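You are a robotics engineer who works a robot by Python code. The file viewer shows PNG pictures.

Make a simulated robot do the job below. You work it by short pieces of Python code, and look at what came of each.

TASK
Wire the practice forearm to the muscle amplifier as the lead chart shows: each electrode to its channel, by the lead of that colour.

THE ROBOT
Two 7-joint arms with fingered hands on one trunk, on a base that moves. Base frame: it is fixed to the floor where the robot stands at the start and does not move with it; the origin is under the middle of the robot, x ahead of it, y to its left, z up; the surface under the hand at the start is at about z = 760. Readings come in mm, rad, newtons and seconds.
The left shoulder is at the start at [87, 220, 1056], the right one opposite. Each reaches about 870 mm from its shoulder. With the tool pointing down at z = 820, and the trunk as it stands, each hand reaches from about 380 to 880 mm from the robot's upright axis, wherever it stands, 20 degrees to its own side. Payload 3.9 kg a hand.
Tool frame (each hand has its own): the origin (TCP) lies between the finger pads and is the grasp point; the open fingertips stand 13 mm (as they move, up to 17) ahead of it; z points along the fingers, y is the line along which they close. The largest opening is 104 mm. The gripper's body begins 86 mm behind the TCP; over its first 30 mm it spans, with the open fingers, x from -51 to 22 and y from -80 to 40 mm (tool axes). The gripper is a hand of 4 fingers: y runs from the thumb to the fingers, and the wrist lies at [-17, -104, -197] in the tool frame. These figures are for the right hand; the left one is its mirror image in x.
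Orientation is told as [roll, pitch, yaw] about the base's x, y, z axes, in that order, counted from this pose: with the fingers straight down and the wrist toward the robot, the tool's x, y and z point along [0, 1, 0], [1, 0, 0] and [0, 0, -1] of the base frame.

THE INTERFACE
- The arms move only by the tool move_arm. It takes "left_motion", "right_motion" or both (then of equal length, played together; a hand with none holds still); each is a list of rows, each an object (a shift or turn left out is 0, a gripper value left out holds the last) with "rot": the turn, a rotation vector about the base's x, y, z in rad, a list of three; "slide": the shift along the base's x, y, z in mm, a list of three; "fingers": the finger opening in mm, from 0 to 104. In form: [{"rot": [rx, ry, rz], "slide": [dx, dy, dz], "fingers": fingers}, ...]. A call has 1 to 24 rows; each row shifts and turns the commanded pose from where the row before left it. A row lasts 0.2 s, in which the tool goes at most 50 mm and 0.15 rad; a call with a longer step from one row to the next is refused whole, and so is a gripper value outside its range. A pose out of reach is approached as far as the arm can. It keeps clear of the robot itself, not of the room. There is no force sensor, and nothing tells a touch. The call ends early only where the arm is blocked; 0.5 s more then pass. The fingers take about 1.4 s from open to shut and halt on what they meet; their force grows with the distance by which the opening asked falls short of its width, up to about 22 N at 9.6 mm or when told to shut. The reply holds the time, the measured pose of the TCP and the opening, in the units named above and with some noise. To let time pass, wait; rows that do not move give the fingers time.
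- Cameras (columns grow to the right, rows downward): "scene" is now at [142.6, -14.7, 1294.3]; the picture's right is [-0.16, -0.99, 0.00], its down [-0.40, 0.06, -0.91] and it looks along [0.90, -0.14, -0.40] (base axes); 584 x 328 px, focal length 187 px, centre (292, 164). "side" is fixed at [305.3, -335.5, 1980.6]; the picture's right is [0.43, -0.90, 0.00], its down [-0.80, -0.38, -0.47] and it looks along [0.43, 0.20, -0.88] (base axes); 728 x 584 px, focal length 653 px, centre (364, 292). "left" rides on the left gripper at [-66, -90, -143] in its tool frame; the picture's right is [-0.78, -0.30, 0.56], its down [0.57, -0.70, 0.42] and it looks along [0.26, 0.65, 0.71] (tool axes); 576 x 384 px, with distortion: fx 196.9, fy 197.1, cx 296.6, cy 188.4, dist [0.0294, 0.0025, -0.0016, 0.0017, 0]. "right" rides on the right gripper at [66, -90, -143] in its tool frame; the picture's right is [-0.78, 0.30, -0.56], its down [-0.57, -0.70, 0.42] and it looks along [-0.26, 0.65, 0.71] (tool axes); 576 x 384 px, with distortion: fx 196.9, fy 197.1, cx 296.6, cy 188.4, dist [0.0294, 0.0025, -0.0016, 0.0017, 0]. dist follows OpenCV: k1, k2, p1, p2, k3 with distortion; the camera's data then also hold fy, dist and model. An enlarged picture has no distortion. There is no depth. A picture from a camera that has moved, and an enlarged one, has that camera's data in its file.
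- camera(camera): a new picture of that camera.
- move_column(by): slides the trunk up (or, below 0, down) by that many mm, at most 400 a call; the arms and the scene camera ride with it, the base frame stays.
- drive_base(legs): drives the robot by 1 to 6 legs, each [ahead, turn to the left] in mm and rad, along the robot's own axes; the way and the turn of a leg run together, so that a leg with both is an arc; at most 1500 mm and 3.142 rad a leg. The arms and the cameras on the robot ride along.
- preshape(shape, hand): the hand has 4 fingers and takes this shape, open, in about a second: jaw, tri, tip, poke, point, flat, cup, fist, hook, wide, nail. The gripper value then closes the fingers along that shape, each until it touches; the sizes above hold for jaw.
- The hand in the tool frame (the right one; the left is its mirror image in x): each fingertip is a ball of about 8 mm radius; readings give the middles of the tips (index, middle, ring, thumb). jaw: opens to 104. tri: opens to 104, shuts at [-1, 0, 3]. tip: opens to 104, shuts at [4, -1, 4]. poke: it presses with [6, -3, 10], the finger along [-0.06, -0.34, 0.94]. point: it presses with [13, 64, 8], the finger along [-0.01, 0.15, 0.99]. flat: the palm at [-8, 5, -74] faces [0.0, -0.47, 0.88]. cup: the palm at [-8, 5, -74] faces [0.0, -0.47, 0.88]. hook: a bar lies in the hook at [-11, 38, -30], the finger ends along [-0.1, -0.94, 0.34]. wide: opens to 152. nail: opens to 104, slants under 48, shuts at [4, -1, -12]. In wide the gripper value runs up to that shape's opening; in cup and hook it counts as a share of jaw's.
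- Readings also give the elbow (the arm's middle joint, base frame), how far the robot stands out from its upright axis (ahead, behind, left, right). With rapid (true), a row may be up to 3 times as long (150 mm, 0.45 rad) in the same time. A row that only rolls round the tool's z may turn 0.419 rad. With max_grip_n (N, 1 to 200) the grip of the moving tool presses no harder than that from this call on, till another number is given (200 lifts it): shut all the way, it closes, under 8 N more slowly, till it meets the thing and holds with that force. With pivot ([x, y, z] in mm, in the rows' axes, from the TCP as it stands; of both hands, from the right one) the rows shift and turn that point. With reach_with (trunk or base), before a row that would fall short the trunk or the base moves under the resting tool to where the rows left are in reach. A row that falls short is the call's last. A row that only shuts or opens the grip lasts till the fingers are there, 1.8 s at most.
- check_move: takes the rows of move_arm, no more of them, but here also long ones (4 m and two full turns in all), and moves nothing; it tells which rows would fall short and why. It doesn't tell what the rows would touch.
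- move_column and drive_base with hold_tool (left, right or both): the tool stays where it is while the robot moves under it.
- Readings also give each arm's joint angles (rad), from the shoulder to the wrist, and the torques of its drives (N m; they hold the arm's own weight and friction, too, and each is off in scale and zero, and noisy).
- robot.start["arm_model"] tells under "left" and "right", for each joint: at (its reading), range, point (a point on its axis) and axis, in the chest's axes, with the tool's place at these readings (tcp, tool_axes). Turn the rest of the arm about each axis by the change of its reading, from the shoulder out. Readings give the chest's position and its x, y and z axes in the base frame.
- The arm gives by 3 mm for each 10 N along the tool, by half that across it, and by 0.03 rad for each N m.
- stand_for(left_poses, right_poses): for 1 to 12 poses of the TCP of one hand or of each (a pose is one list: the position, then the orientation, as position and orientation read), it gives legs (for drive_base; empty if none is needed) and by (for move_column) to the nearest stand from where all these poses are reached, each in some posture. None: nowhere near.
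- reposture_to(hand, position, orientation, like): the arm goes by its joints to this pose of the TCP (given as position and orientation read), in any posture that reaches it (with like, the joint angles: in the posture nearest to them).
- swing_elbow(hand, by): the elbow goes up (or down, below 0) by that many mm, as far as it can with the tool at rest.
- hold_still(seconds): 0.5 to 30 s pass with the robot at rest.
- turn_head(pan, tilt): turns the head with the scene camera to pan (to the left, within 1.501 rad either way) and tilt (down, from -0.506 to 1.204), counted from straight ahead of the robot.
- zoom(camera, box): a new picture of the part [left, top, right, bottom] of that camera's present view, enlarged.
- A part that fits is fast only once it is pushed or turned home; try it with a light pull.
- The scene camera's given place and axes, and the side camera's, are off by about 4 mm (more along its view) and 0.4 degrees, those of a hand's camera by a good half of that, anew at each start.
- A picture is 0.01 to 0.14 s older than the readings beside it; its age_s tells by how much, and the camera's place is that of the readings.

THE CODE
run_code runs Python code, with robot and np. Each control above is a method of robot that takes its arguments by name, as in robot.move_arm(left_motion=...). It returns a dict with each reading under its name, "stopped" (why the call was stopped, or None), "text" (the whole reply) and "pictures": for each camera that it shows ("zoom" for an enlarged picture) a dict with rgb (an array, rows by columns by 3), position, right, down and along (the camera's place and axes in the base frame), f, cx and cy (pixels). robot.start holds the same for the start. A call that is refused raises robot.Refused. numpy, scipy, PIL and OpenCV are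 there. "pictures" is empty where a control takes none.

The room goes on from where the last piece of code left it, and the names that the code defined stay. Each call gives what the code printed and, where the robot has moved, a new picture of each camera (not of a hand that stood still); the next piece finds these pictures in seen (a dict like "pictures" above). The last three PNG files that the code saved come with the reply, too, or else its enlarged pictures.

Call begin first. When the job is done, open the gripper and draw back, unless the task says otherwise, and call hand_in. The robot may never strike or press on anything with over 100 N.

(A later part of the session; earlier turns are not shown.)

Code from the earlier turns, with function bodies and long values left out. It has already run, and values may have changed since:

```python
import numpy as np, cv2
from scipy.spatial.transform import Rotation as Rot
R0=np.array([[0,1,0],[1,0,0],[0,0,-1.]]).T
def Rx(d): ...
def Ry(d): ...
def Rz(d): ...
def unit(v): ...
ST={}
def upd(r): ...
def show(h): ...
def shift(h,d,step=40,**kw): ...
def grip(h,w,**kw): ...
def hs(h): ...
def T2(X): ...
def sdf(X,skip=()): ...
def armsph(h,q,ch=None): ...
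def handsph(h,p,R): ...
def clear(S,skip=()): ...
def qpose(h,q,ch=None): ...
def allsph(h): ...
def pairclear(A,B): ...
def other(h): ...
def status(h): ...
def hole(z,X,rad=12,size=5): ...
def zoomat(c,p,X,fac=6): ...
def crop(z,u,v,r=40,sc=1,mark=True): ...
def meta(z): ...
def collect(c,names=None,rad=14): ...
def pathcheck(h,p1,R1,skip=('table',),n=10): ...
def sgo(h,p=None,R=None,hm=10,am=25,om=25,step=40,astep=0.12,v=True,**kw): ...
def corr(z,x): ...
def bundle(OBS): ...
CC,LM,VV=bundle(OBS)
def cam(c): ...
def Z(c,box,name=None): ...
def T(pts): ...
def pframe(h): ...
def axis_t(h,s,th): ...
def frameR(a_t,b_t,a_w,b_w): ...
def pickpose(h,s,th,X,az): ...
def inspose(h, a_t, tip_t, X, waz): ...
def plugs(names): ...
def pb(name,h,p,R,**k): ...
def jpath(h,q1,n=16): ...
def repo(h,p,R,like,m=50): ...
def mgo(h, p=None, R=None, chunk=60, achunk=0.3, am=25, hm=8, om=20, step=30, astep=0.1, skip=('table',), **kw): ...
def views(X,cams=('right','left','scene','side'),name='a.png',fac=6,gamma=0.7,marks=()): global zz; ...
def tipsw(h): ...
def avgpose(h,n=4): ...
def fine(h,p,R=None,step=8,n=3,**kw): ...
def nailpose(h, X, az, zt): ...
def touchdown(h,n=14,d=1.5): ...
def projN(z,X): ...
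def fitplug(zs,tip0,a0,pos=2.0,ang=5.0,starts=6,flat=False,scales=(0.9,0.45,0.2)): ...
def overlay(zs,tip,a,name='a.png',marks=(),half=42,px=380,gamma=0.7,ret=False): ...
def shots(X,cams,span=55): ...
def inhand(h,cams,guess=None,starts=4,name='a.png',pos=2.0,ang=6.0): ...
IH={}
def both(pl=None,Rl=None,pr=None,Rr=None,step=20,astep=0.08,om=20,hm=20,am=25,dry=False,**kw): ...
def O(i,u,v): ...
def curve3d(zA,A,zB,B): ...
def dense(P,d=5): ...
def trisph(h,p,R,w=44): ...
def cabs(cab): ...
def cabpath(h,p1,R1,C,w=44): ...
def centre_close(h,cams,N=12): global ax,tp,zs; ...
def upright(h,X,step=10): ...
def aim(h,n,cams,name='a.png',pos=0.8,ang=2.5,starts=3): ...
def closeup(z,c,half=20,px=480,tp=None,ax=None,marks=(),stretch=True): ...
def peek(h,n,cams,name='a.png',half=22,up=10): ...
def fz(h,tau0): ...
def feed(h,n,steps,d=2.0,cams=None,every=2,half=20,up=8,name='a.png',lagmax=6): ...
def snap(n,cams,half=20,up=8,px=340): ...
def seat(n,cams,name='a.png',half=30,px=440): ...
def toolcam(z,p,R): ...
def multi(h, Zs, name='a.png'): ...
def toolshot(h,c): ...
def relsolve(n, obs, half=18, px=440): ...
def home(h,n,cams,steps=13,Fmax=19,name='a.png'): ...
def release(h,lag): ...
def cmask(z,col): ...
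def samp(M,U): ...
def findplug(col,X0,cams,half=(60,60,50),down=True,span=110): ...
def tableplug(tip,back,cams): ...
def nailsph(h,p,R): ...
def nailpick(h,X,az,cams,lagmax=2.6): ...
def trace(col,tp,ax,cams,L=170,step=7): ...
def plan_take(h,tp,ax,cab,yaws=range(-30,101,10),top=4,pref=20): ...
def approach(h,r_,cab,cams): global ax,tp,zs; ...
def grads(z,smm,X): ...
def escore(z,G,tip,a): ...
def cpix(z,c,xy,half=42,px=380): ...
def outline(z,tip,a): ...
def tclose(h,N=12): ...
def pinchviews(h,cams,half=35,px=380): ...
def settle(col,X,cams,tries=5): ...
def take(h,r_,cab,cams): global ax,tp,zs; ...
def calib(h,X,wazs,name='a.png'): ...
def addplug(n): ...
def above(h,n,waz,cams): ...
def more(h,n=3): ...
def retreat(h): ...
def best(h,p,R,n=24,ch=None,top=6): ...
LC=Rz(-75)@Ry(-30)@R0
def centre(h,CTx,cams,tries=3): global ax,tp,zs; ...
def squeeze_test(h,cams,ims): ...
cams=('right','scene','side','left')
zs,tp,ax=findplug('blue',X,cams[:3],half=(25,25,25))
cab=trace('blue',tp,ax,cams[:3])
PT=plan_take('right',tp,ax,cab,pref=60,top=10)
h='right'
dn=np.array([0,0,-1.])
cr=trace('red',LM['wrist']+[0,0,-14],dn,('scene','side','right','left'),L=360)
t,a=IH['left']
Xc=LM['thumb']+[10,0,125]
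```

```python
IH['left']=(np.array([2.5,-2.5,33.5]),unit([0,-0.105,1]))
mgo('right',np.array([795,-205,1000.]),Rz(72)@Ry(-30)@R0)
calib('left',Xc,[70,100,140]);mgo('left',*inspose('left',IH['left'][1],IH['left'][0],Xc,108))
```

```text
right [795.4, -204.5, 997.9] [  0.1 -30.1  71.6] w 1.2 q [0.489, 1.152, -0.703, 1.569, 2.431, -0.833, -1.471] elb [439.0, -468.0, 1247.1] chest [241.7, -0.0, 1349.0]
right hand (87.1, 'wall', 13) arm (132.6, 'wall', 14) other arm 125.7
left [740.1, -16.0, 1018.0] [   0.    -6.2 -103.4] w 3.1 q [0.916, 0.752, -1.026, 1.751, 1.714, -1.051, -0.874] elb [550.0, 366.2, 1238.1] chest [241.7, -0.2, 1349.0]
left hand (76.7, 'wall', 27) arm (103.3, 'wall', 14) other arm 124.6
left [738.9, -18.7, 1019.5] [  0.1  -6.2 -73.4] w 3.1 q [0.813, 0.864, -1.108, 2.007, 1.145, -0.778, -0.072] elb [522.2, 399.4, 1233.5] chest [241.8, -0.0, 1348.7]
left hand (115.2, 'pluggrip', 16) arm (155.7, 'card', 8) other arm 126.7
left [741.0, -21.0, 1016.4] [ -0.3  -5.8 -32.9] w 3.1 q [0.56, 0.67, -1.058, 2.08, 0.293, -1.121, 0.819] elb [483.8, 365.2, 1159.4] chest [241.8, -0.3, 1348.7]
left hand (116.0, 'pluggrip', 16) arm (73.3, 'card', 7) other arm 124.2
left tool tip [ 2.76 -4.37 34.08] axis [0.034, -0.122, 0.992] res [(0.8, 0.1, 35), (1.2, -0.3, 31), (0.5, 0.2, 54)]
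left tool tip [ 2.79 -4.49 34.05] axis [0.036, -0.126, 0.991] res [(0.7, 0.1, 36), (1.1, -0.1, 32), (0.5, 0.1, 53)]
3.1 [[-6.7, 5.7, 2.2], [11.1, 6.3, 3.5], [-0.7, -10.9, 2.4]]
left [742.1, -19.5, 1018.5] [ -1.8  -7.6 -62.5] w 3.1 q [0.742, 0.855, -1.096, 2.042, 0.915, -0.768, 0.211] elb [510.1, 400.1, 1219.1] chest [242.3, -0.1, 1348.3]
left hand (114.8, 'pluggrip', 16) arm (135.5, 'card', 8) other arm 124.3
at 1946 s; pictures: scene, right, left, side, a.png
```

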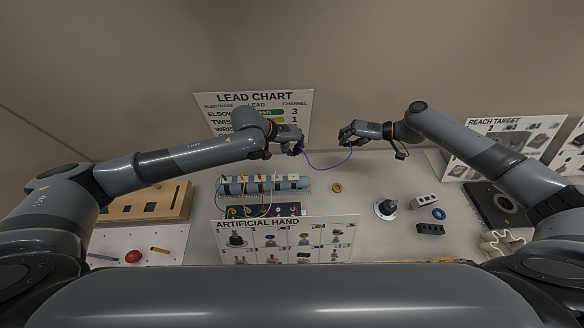

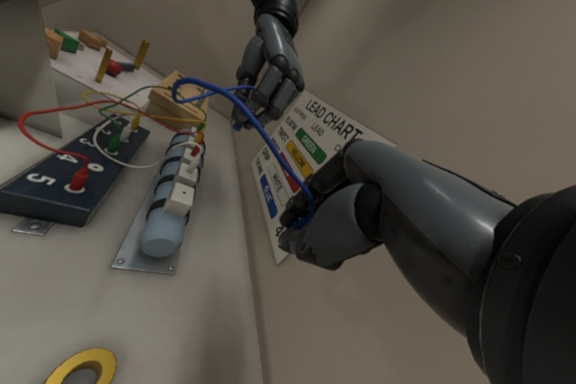

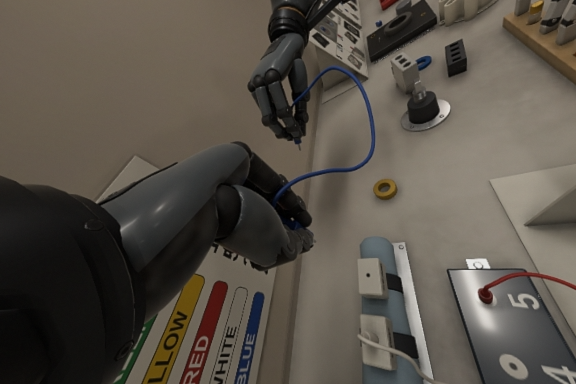

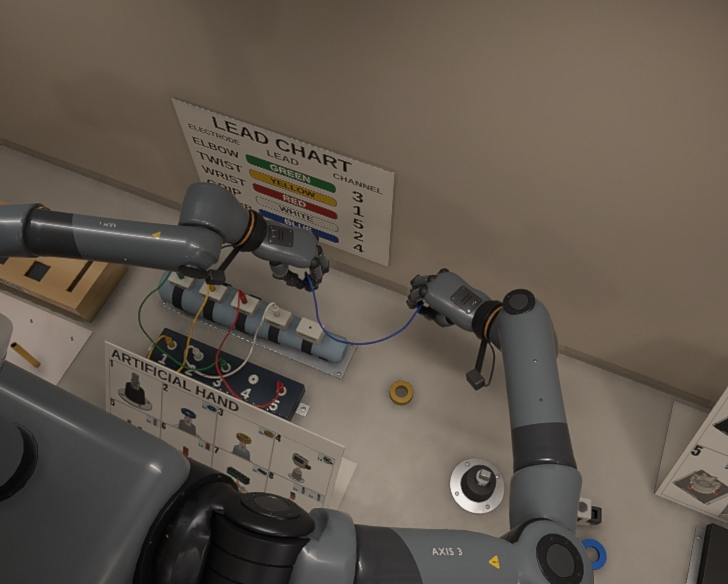

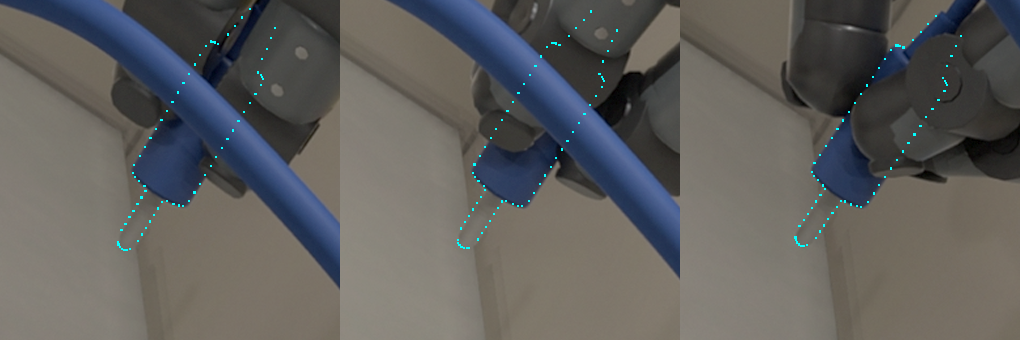

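```python
h='left';n='thumb'
mgo('right',np.array([800,-190,995.]),Rz(74)@Ry(-20)@R0)
cams=('right','scene','side','left');above(h,n,106,cams)
```

```text
right [800.6, -188.7, 995.8] [ -0.2 -19.9  74.1] w 1.2 q [0.661, 1.183, -0.887, 1.646, 2.243, -0.77, -1.255] elb [461.8, -462.5, 1272.5] chest [241.8, -0.3, 1348.4]
right hand (77.0, 'wall', 15) arm (118.4, 'wall', 14) other arm 105.9
seated clearance (21.9, 'pluggrip', 19) (21.9, 'pluggrip', 19)
left [731.5, -19.4, 963.4] [ -2.3  -6.9 -63.7] w 3.1 q [0.682, 0.808, -1.157, 1.957, 0.867, -0.695, 0.154] elb [502.4, 392.8, 1194.9] chest [241.9, 0.8, 1347.7]
left hand (67.4, 'pluggrip', 16) arm (98.8, 'card', 8) other arm 112.6
left [731.9, -20.1, 913.4] [ -1.8  -7.  -64.2] w 3.1 q [0.639, 0.745, -1.203, 1.834, 0.831, -0.607, 0.093] elb [496.4, 380.2, 1178.4] chest [242.0, 0.6, 1347.7]
left hand (35.5, 'pluggrip', 17) arm (67.3, 'card', 8) other arm 118.6
left hand (25.9, 'electrodes', 16) arm (57.9, 'card', 8) other arm 120.6
predicted tip - hole [ 1.68 -0.36  5.66] tilt [ 0.08 -0.19] 3.1 [[-6.7, 5.7, 2.2], [11.1, 6.3, 3.5], [-0.7, -10.9, 2.4]]
at 1954 s; pictures: scene, right, left, side, a.png
```

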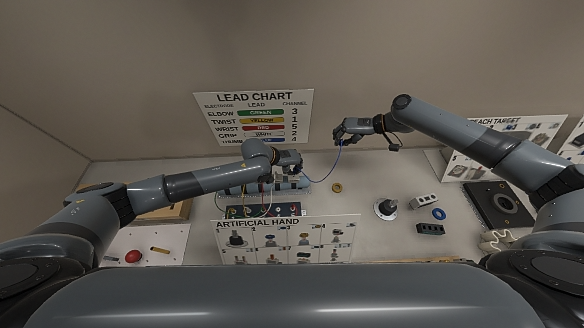

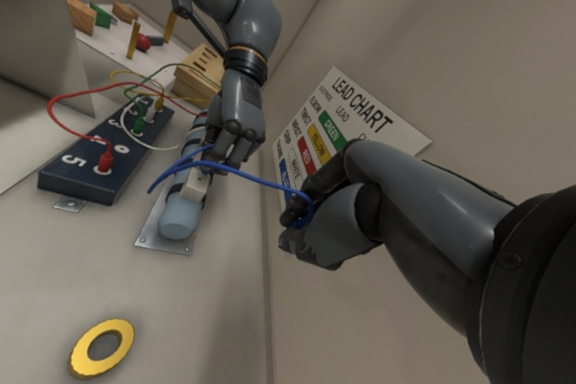

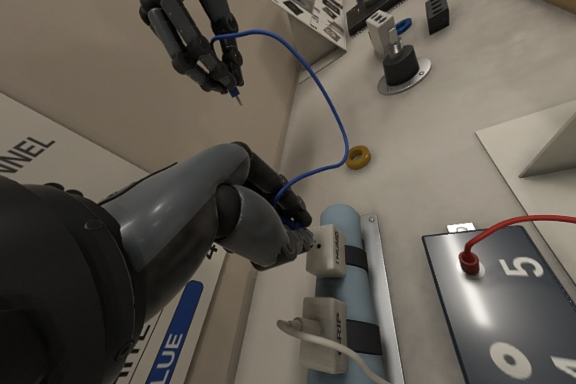

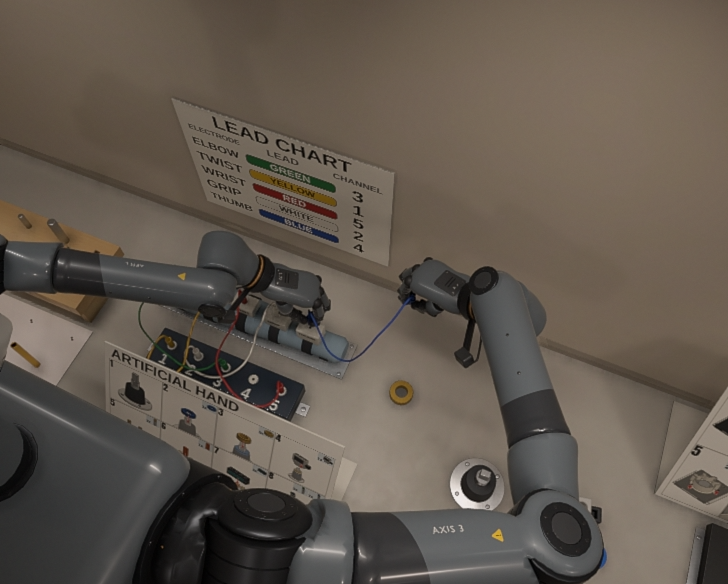

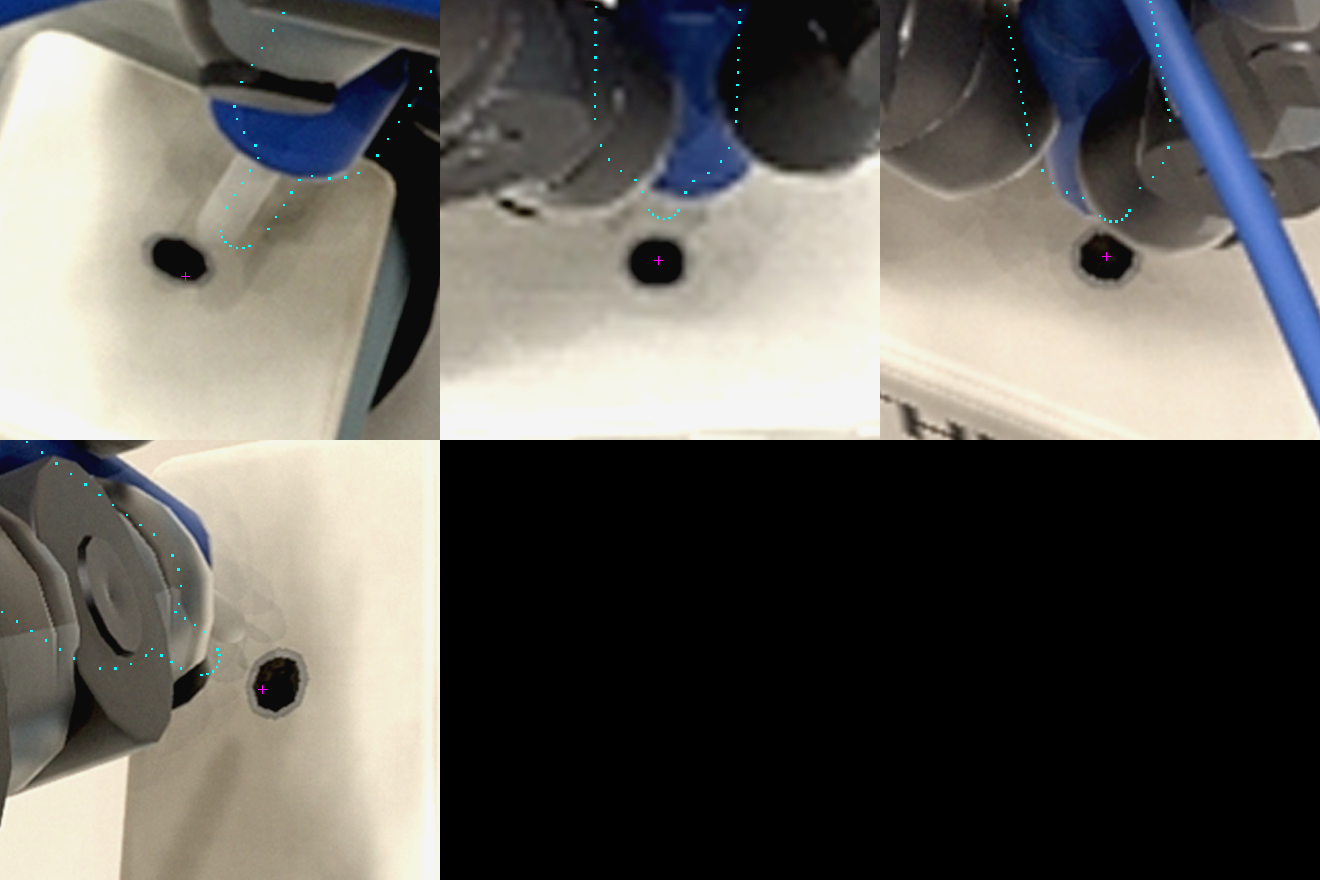

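```python
d=relsolve(n,{'right':((218,225),(178,259)),'left':((226,180),(277,243)),'scene':((252,198),(216,261))});print(d)
shift(h,[-0.9*d[0],-0.9*d[1],-(d[2]-2.5)],step=2);peek(h,n,cams,half=18,up=7)
```

```text
tip - hole [ 1.08 -2.8   5.92] res px [ 3.  0. -4. -2. -1.  7.]
[ 1.08 -2.8   5.92]
predicted tip - hole [0.63 0.69 1.63] tilt [ 0.08 -0.19] 3.1 [[-6.7, 5.7, 2.2], [11.1, 6.3, 3.5], [-0.7, -10.9, 2.4]]
at 1956 s; pictures: scene, left, side, a.png
```

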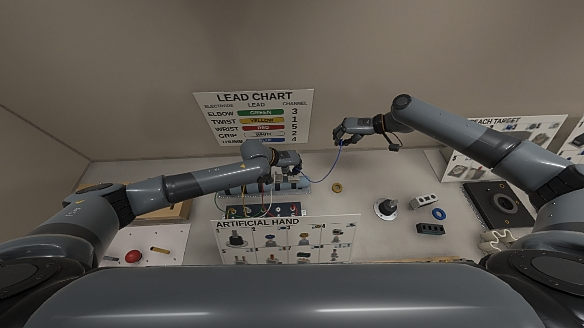

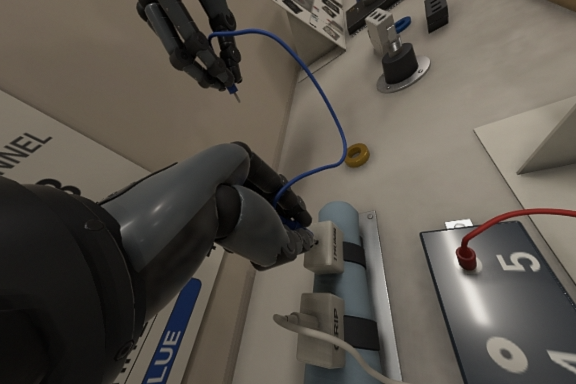

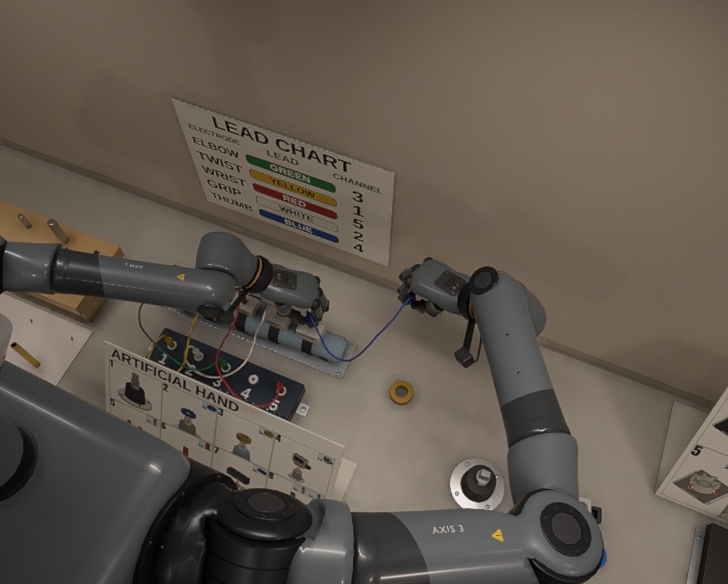

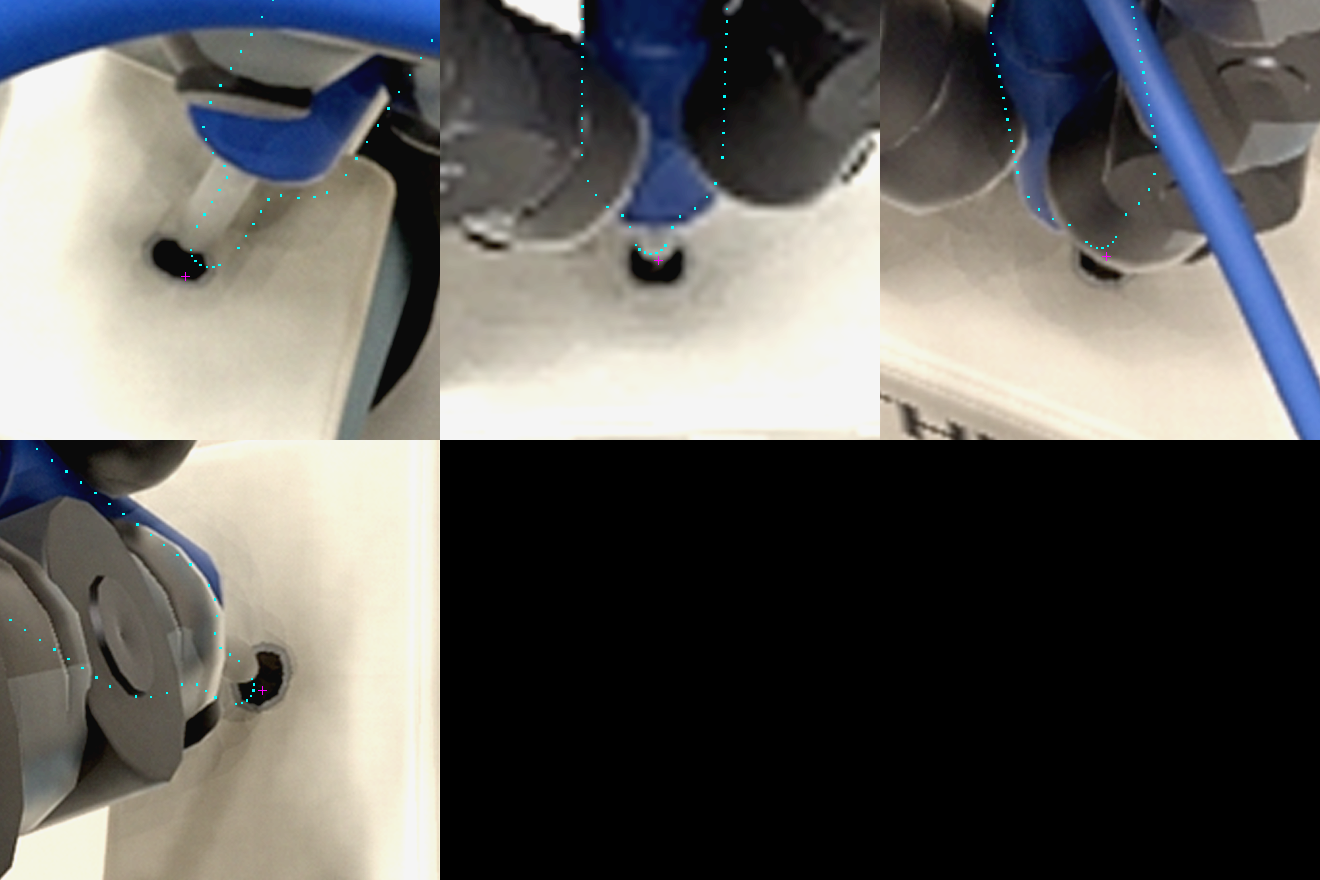

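```python
d=relsolve(n,{'right':((199,230),(178,259)),'left':((239,220),(261,238)),'scene':((217,238),(216,261))});print(d)
shift(h,[-0.8*d[0],-0.8*d[1],0],step=2)
feed(h,n,4,cams=('right','scene','left'),lagmax=3)
```

```text
tip - hole [ 0.08 -0.08  2.13] res px [-1. -0. -2.  1.  0.  0.]
[ 0.08 -0.08  2.13]
cmd 2.0 lag -0.2 [730.7 -18.9 893.1] F [-3.2  2.2  3.1] 3.1 [[-6.7, 5.7, 2.2], [11.1, 6.3, 3.5], [-0.7, -10.9, 2.4]]
cmd 4.0 lag 0.5 [730.3 -19.4 891.8] F [-1.4 -0.   0.6] 3.1 [[-6.7, 5.7, 2.2], [11.1, 6.3, 3.5], [-0.7, -10.9, 2.4]]
cmd 6.0 lag 0.6 [730.4 -18.5 889.9] F [ 1.2 -0.1  1.8] 3.1 [[-6.7, 5.7, 2.2], [11.1, 6.3, 3.5], [-0.7, -10.9, 2.4]]
cmd 8.0 lag 2.0 [731.6 -18.6 889.3] F [-1.5  1.4  4.2] 3.3 [[-6.7, 5.7, 2.2], [11.1, 6.3, 3.5], [-0.7, -10.9, 2.4]]
at 1958 s; pictures: scene, left, side, a.png
```

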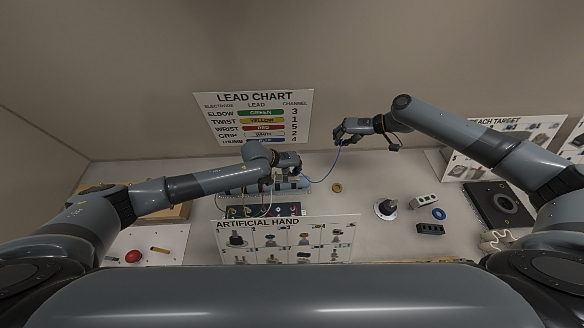

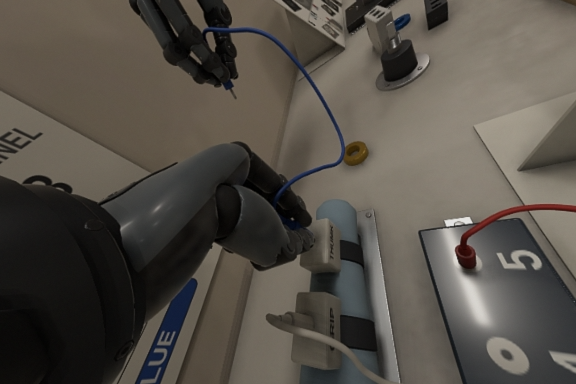

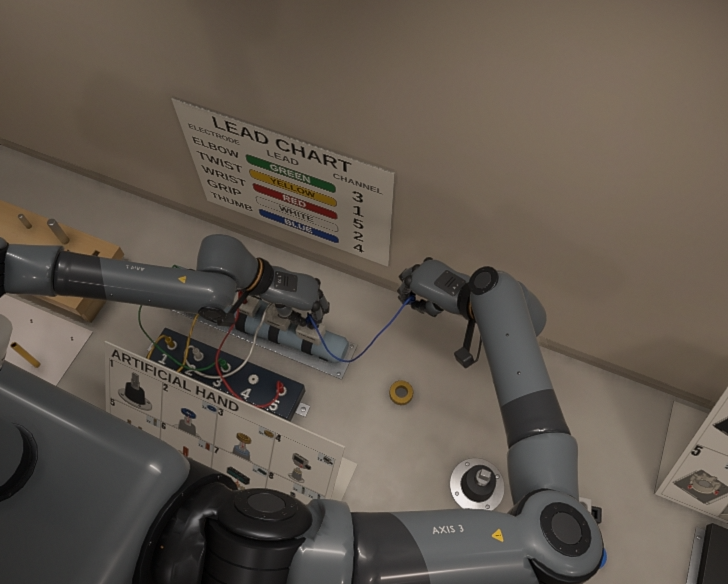

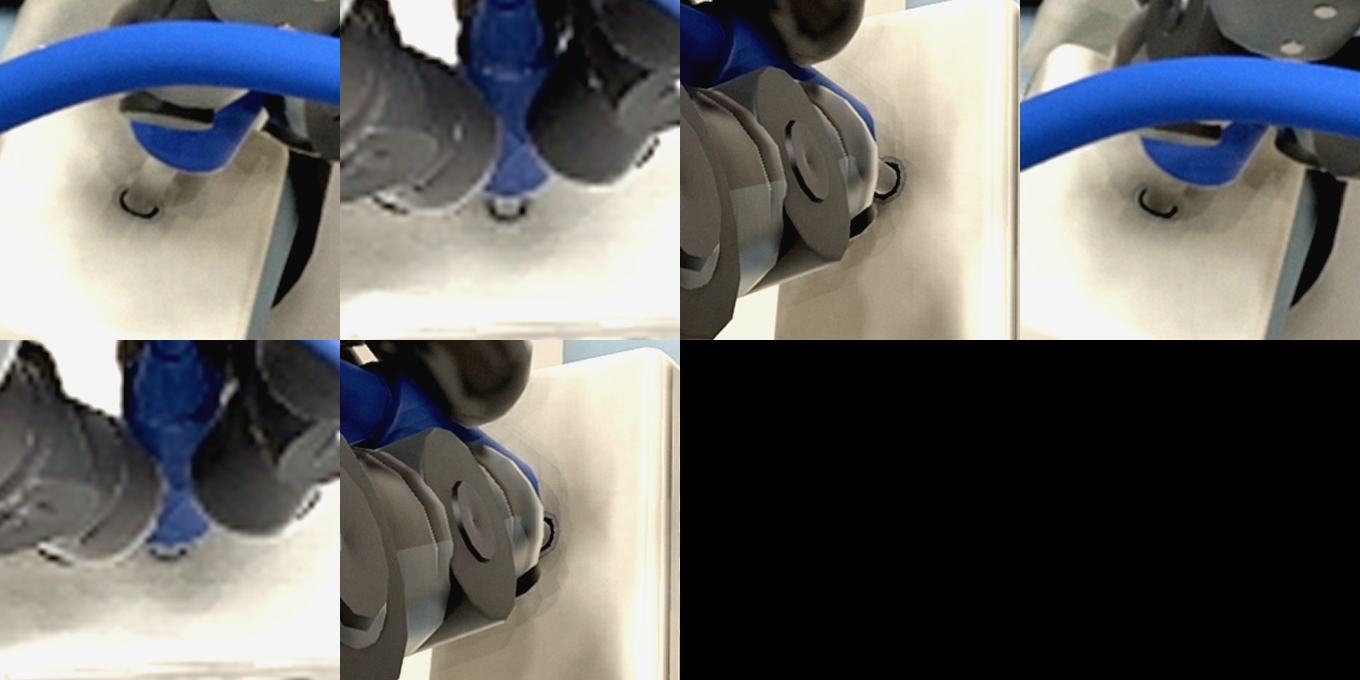

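```python
feed(h,n,1,lagmax=3);lag=home(h,n,('right','scene'));print(lag)
```

```text
cmd 2.0 lag -0.6 [731.7 -18.2 886.7] F [ 2.2 -0.9 -0.7] 3.3 [[-6.7, 5.7, 2.2], [11.1, 6.3, 3.5], [-0.7, -10.9, 2.4]]
1.5:z886.3 F2 | 3.0:z885.2 F5 | 4.5:z884.8 F6 | 6.0:z883.8 F7 | 7.5:z883.4 F10 | 9.0:z880.5 F8 | 10.5:z878.9 F7 | 12.0:z878.8 F10 | 13.5:z878.6 F11 | 15.0:z878.4 F17 | 16.5:z879.2 F20 [731.8 -20.2 879.2] [-6.  6. 20.] 1.6 [[-6.3, 5.9, 3.9], [11.1, 6.3, 3.5], [-1.1, -9.4, 1.9]]
9.0
at 1970 s; pictures: scene, left, side, a.png
```

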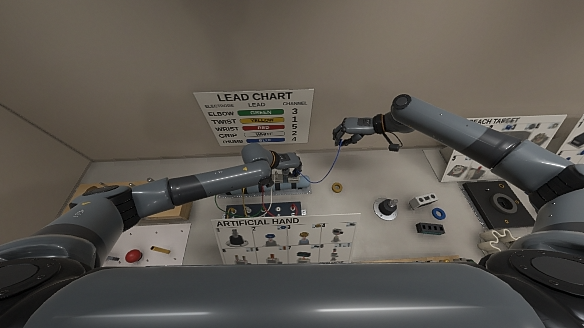

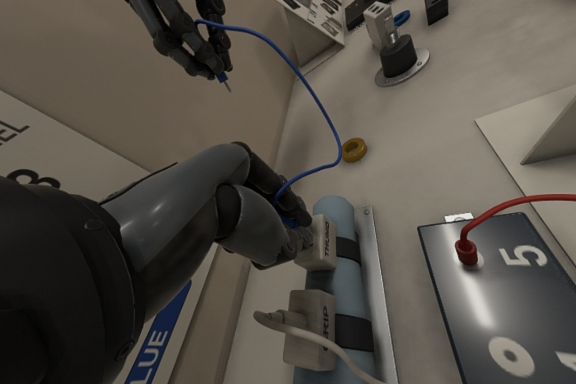

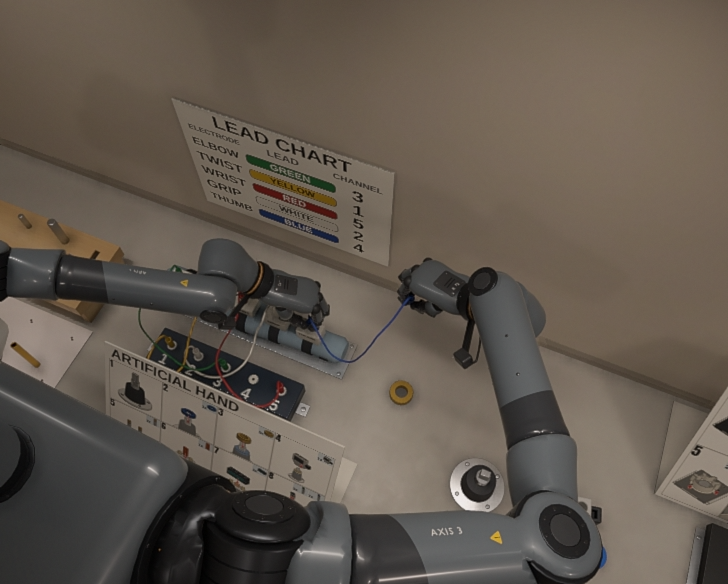

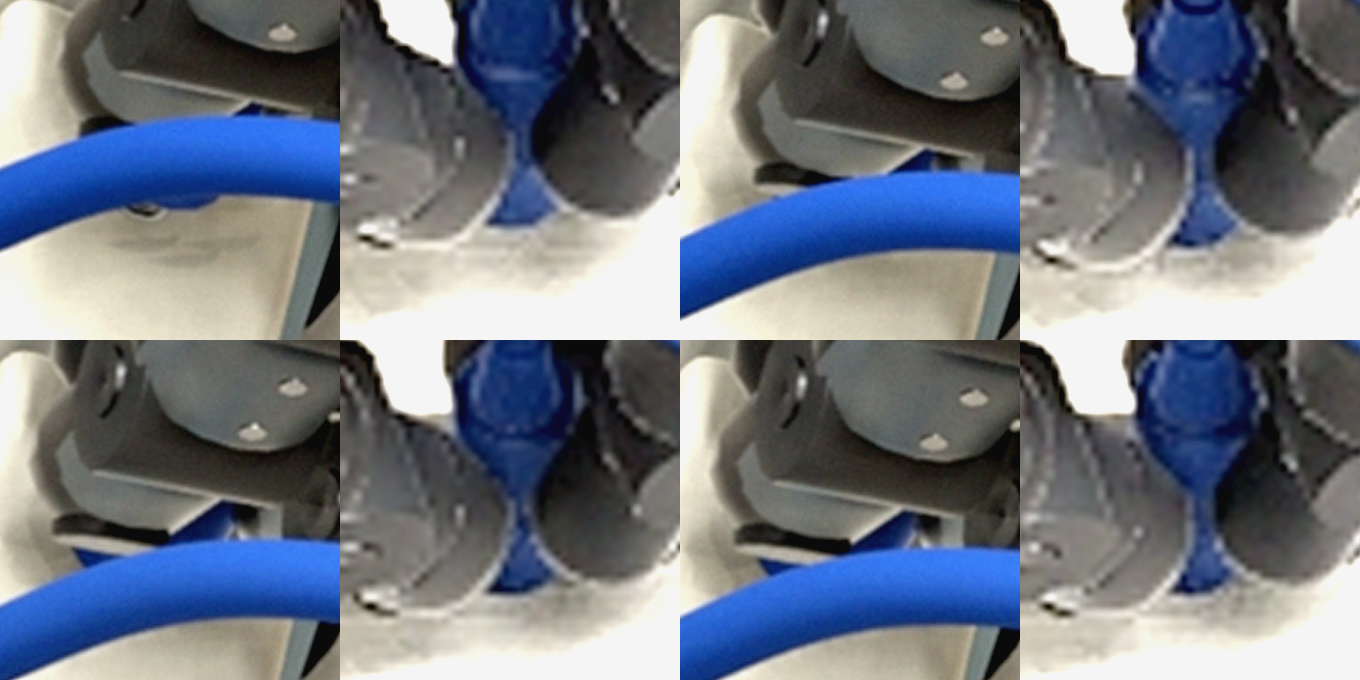

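```python
shift(h,[0,0,max(0,lag-2.5)],step=2);grip(h,26);retreat(h);addplug(n);status(h);seat(n,('right','scene','side','left'));print(ST['right_grip_width'],np.array(ST['right_fingertips'])[[0,1,3]].tolist())
```

```text
left hand (47.3, 'plugthumb', 16) arm (103.3, 'card', 8) other arm 113.1
thumb right gap -0.50 (-0.5, -0.5) score 63
thumb scene gap 0.75 (-0.5, 0) score 64
thumb side gap 0.75 (-0.5, -0.5) score 27
thumb left gap -1.00 (-0.5, 0) score 45
0.3 [[7.0, 6.0, 4.0], [-10.8, 7.9, 4.0], [-0.2, -10.0, 2.8]]
at 1974 s; pictures: scene, left, side, a.png
```

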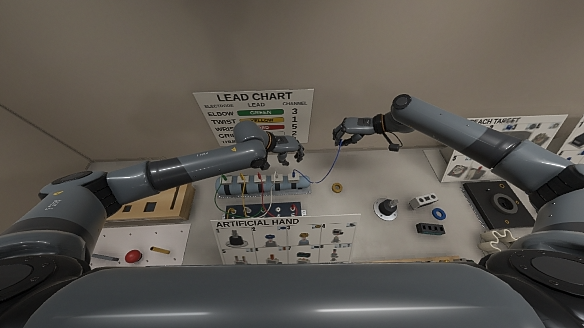

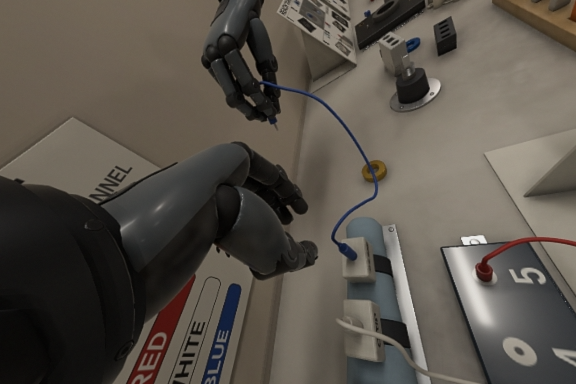

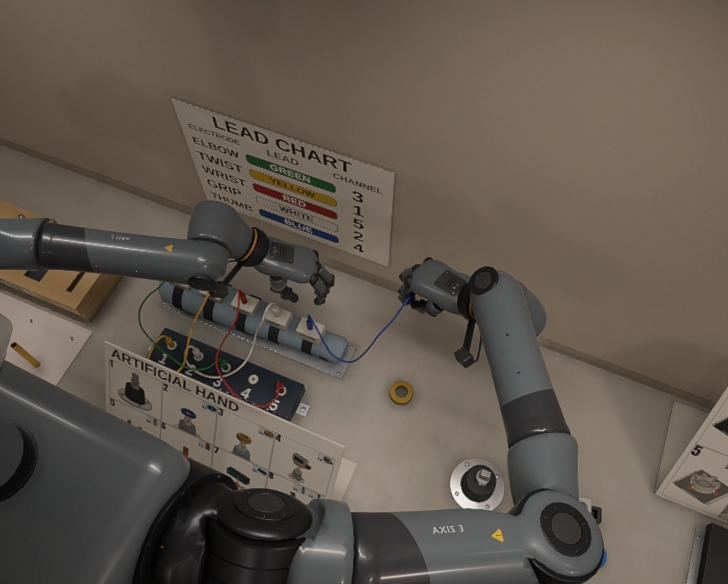

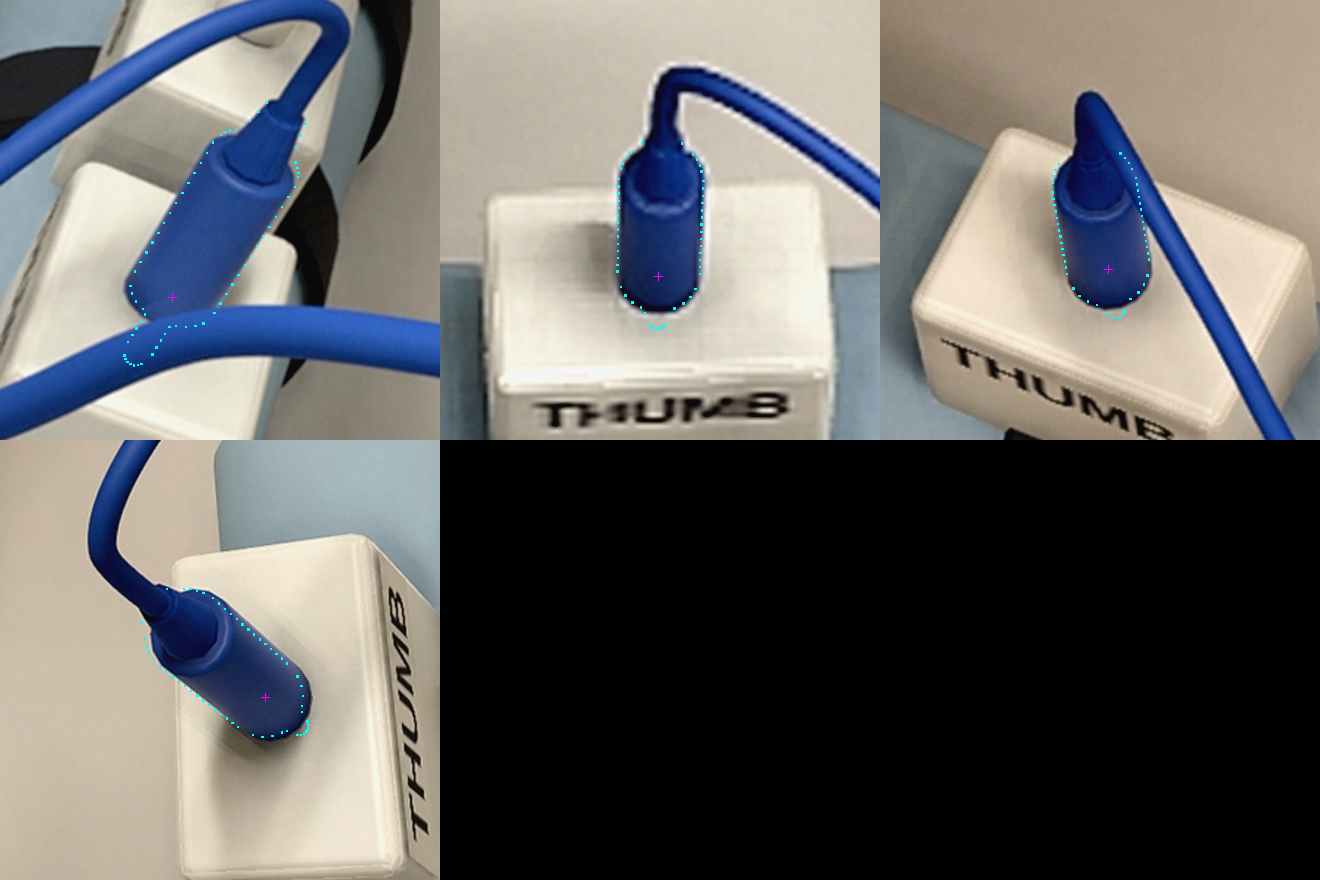

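```python
shift('left',[20,20,30],step=15);mgo('left',np.array([818,250,980.]),LC,chunk=100);print(cam('left')['position'])
h='right';n='4';Xc=np.array([705,5,990.]);calib(h,Xc,[-120,-88,-52]);views(LM[n]+[0,0,15],cams=('left','right','scene','side'),fac=5,name='b.png')
```

```text
left [815.4, 248.8, 979.4] [ -0.3 -30.1 -74.8] w 27.8 q [0.483, 0.979, -0.536, 1.279, 2.292, -1.121, -1.532] elb [452.6, 442.2, 1216.2] chest [241.0, -0.3, 1351.2]
left hand (43.3, 'wall', 15) arm (64.5, 'wall', 14) other arm 320.2
[ 712.99  378.08 1060.47]
right [702.9, 2.5, 1024.1] [ 1.8 -7.6 50.9] w 0.3 q [0.674, 0.967, -1.185, 2.225, 0.536, -0.798, 0.658] elb [484.9, -424.6, 1223.8] chest [241.1, -0.3, 1352.8]
right hand (114.3, 'plugthumb', 16) arm (110.4, 'card', 12) other arm 204.7
right [702.5, 4.1, 1022.0] [ 1.5 -7.7 82.6] w 0.3 q [1.038, 1.04, -1.353, 2.098, 1.468, -0.581, -0.278] elb [534.8, -420.1, 1303.0] chest [242.1, 0.9, 1349.7]
right hand (110.4, 'plugthumb', 16) arm (173.0, 'card', 13) other arm 207.2
right [705.0, 1.5, 1023.7] [  2.   -7.6 119.1] w 0.3 q [1.086, 0.806, -1.199, 1.717, 2.03, -1.117, -1.176] elb [567.6, -366.1, 1285.7] chest [241.6, -0.3, 1351.2]
right hand (82.8, 'wall', 27) arm (104.2, 'wall', 14) other arm 197.2
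right tool tip [-3.24 -5.09 33.2 ] axis [-0.06, -0.139, 0.989] res [(1.4, 1.1, 24), (2.0, -1.7, 24), (1.1, 1.1, 51)]
right tool tip [-4.59 -7.54 33.08] axis [-0.06, -0.217, 0.974] res [(1.3, -1.9, 24), (1.9, 2.7, 49), (0.9, -1.4, 52)]
0.3 [[7.0, 6.0, 4.0], [-10.8, 7.9, 4.0], [-0.2, -10.0, 2.8]]
at 1986 s; pictures: scene, right, left, side, a.png, b.png
```

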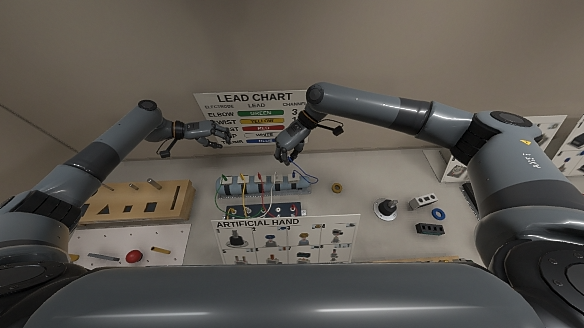

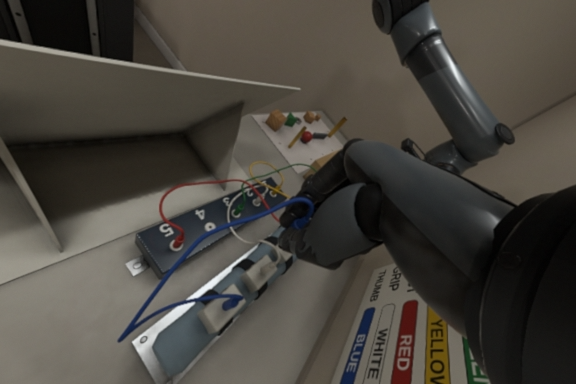

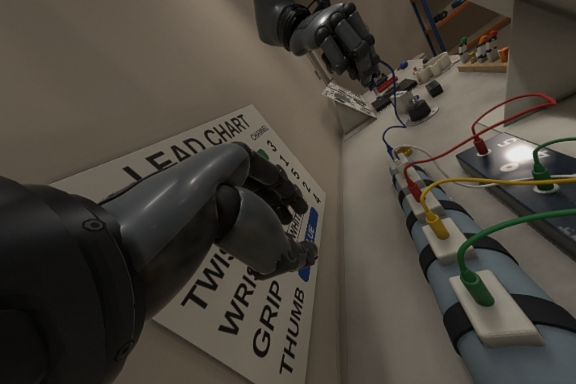

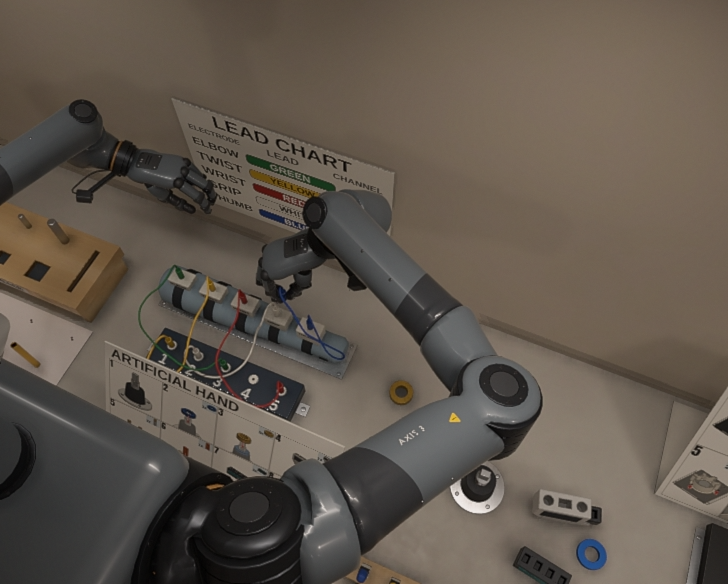

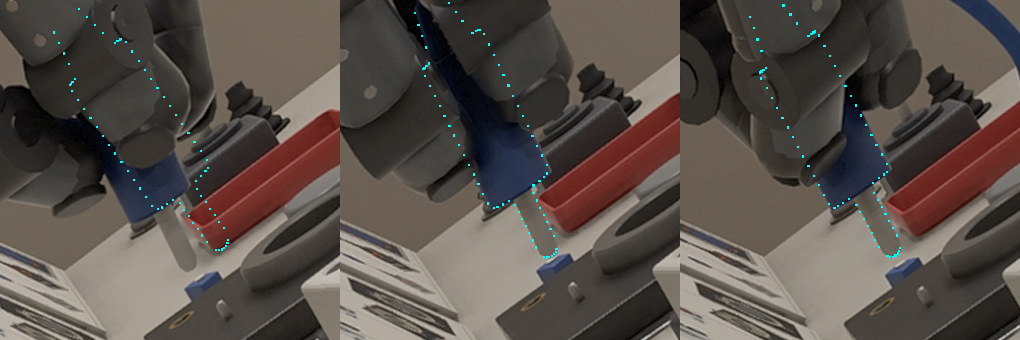

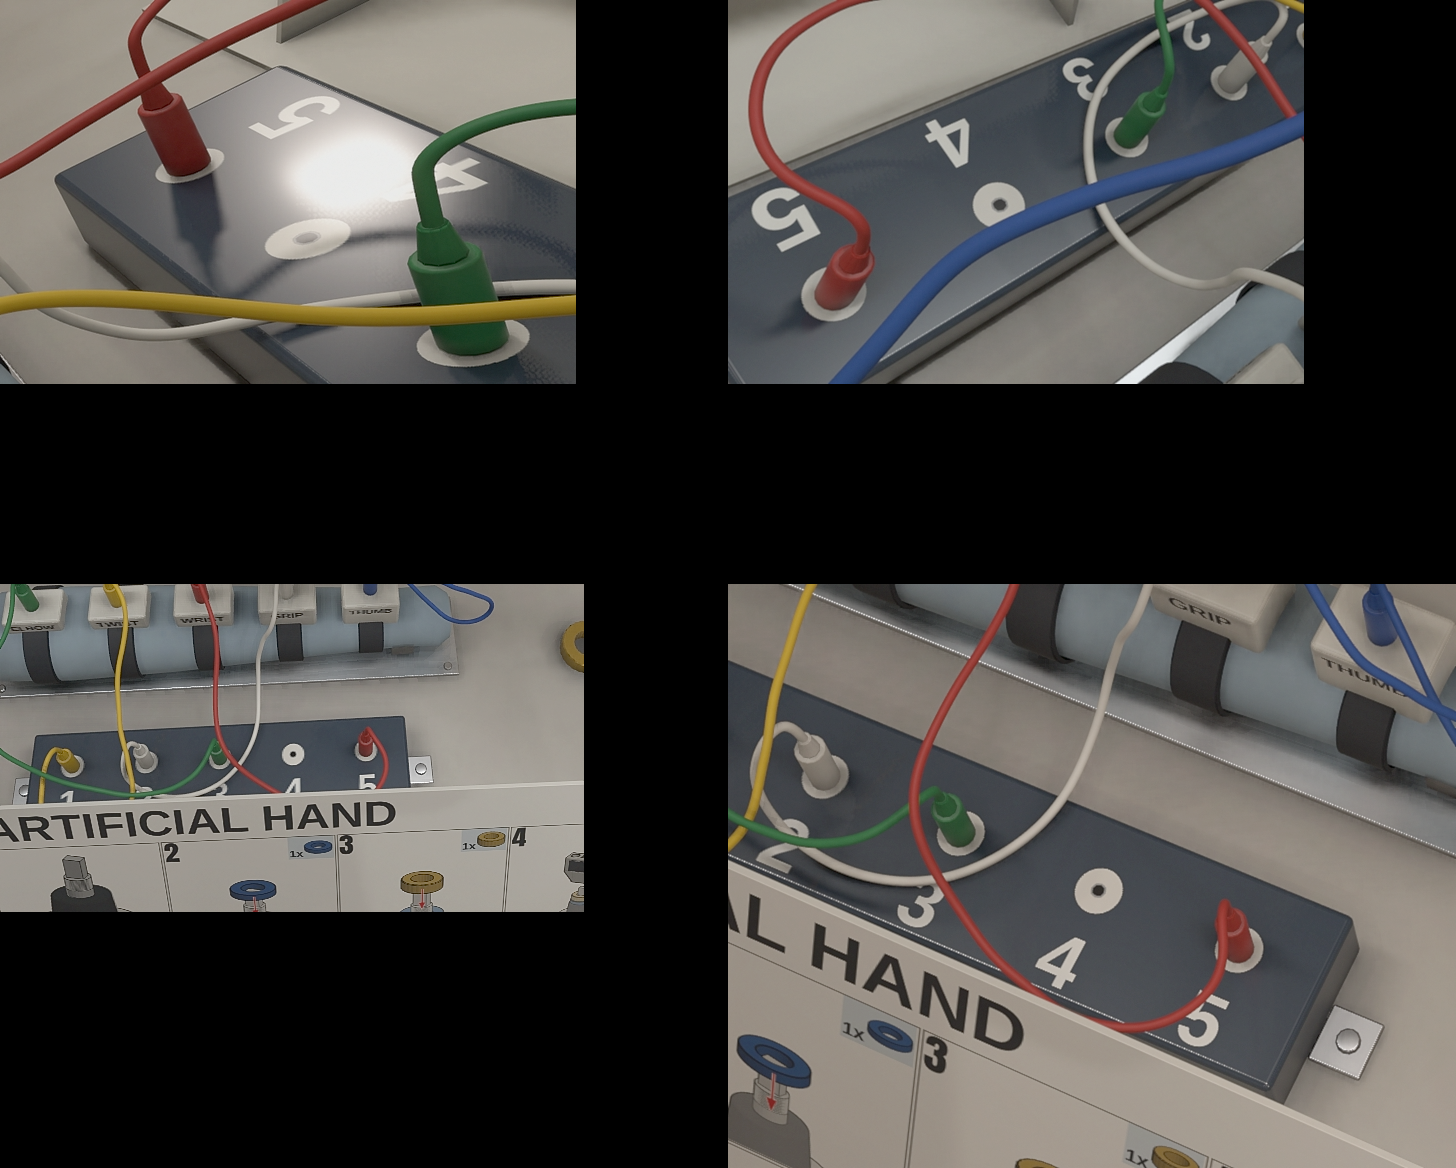

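```python
IH['right']=(np.array([-3.5,-3,33.5]),unit([-0.05,-0.12,1]))
Xc=np.array([690,10,960.]);calib(h,Xc,[-45,-70,-95,-118])
```

```text
right [688.1, 8.4, 993.1] [  2.7  -6.3 123.8] w 0.3 q [1.066, 0.742, -1.241, 1.684, 1.986, -1.141, -1.227] elb [572.3, -349.3, 1273.3] chest [241.3, -0.4, 1351.2]
right hand (84.3, 'plugthumb', 16) arm (111.6, 'wall', 14) other arm 193.1
right [687.9, 7.3, 993.2] [ 2.8 -6.9 99.1] w 0.3 q [1.026, 0.915, -1.306, 1.929, 1.789, -0.768, -0.768] elb [547.2, -394.0, 1282.1] chest [241.6, 0.7, 1350.1]
right hand (86.2, 'plugthumb', 16) arm (162.8, 'wall', 14) other arm 197.8
right [690.3, 9.4, 994.9] [ 3.2 -6.9 73.9] w 0.4 q [0.948, 1.012, -1.4, 2.122, 1.107, -0.538, 0.086] elb [525.5, -422.7, 1277.3] chest [241.3, 0.4, 1349.6]
right hand (89.6, 'plugthumb', 16) arm (123.3, 'card', 13) other arm 205.9
right [686.8, 10.2, 993.5] [ 3.  -6.7 50.5] w 0.1 q [0.637, 0.929, -1.237, 2.194, 0.456, -0.78, 0.698] elb [481.0, -418.7, 1212.3] chest [241.4, 0.6, 1349.6]
right hand (88.7, 'card', 28) arm (78.3, 'card', 13) other arm 203.7
right tool tip [-4.11 -3.87 34.26] axis [-0.062, -0.128, 0.99] res [(0.4, 0.8, 41), (1.2, -2.2, 18), (1.6, 2.2, 48), (0.8, -0.8, 17)]
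right tool tip [-6.16 -2.21 33.78] axis [-0.096, -0.109, 0.989] res [(0.3, -0.2, 41), (0.6, 0.2, 41), (0.6, 0.1, 47), (0.3, -0.0, 39)]
0.1 [[7.0, 6.0, 4.0], [-10.8, 7.9, 4.0], [0.0, -10.1, 3.4]]
at 1993 s; pictures: scene, right, side, a.png
```

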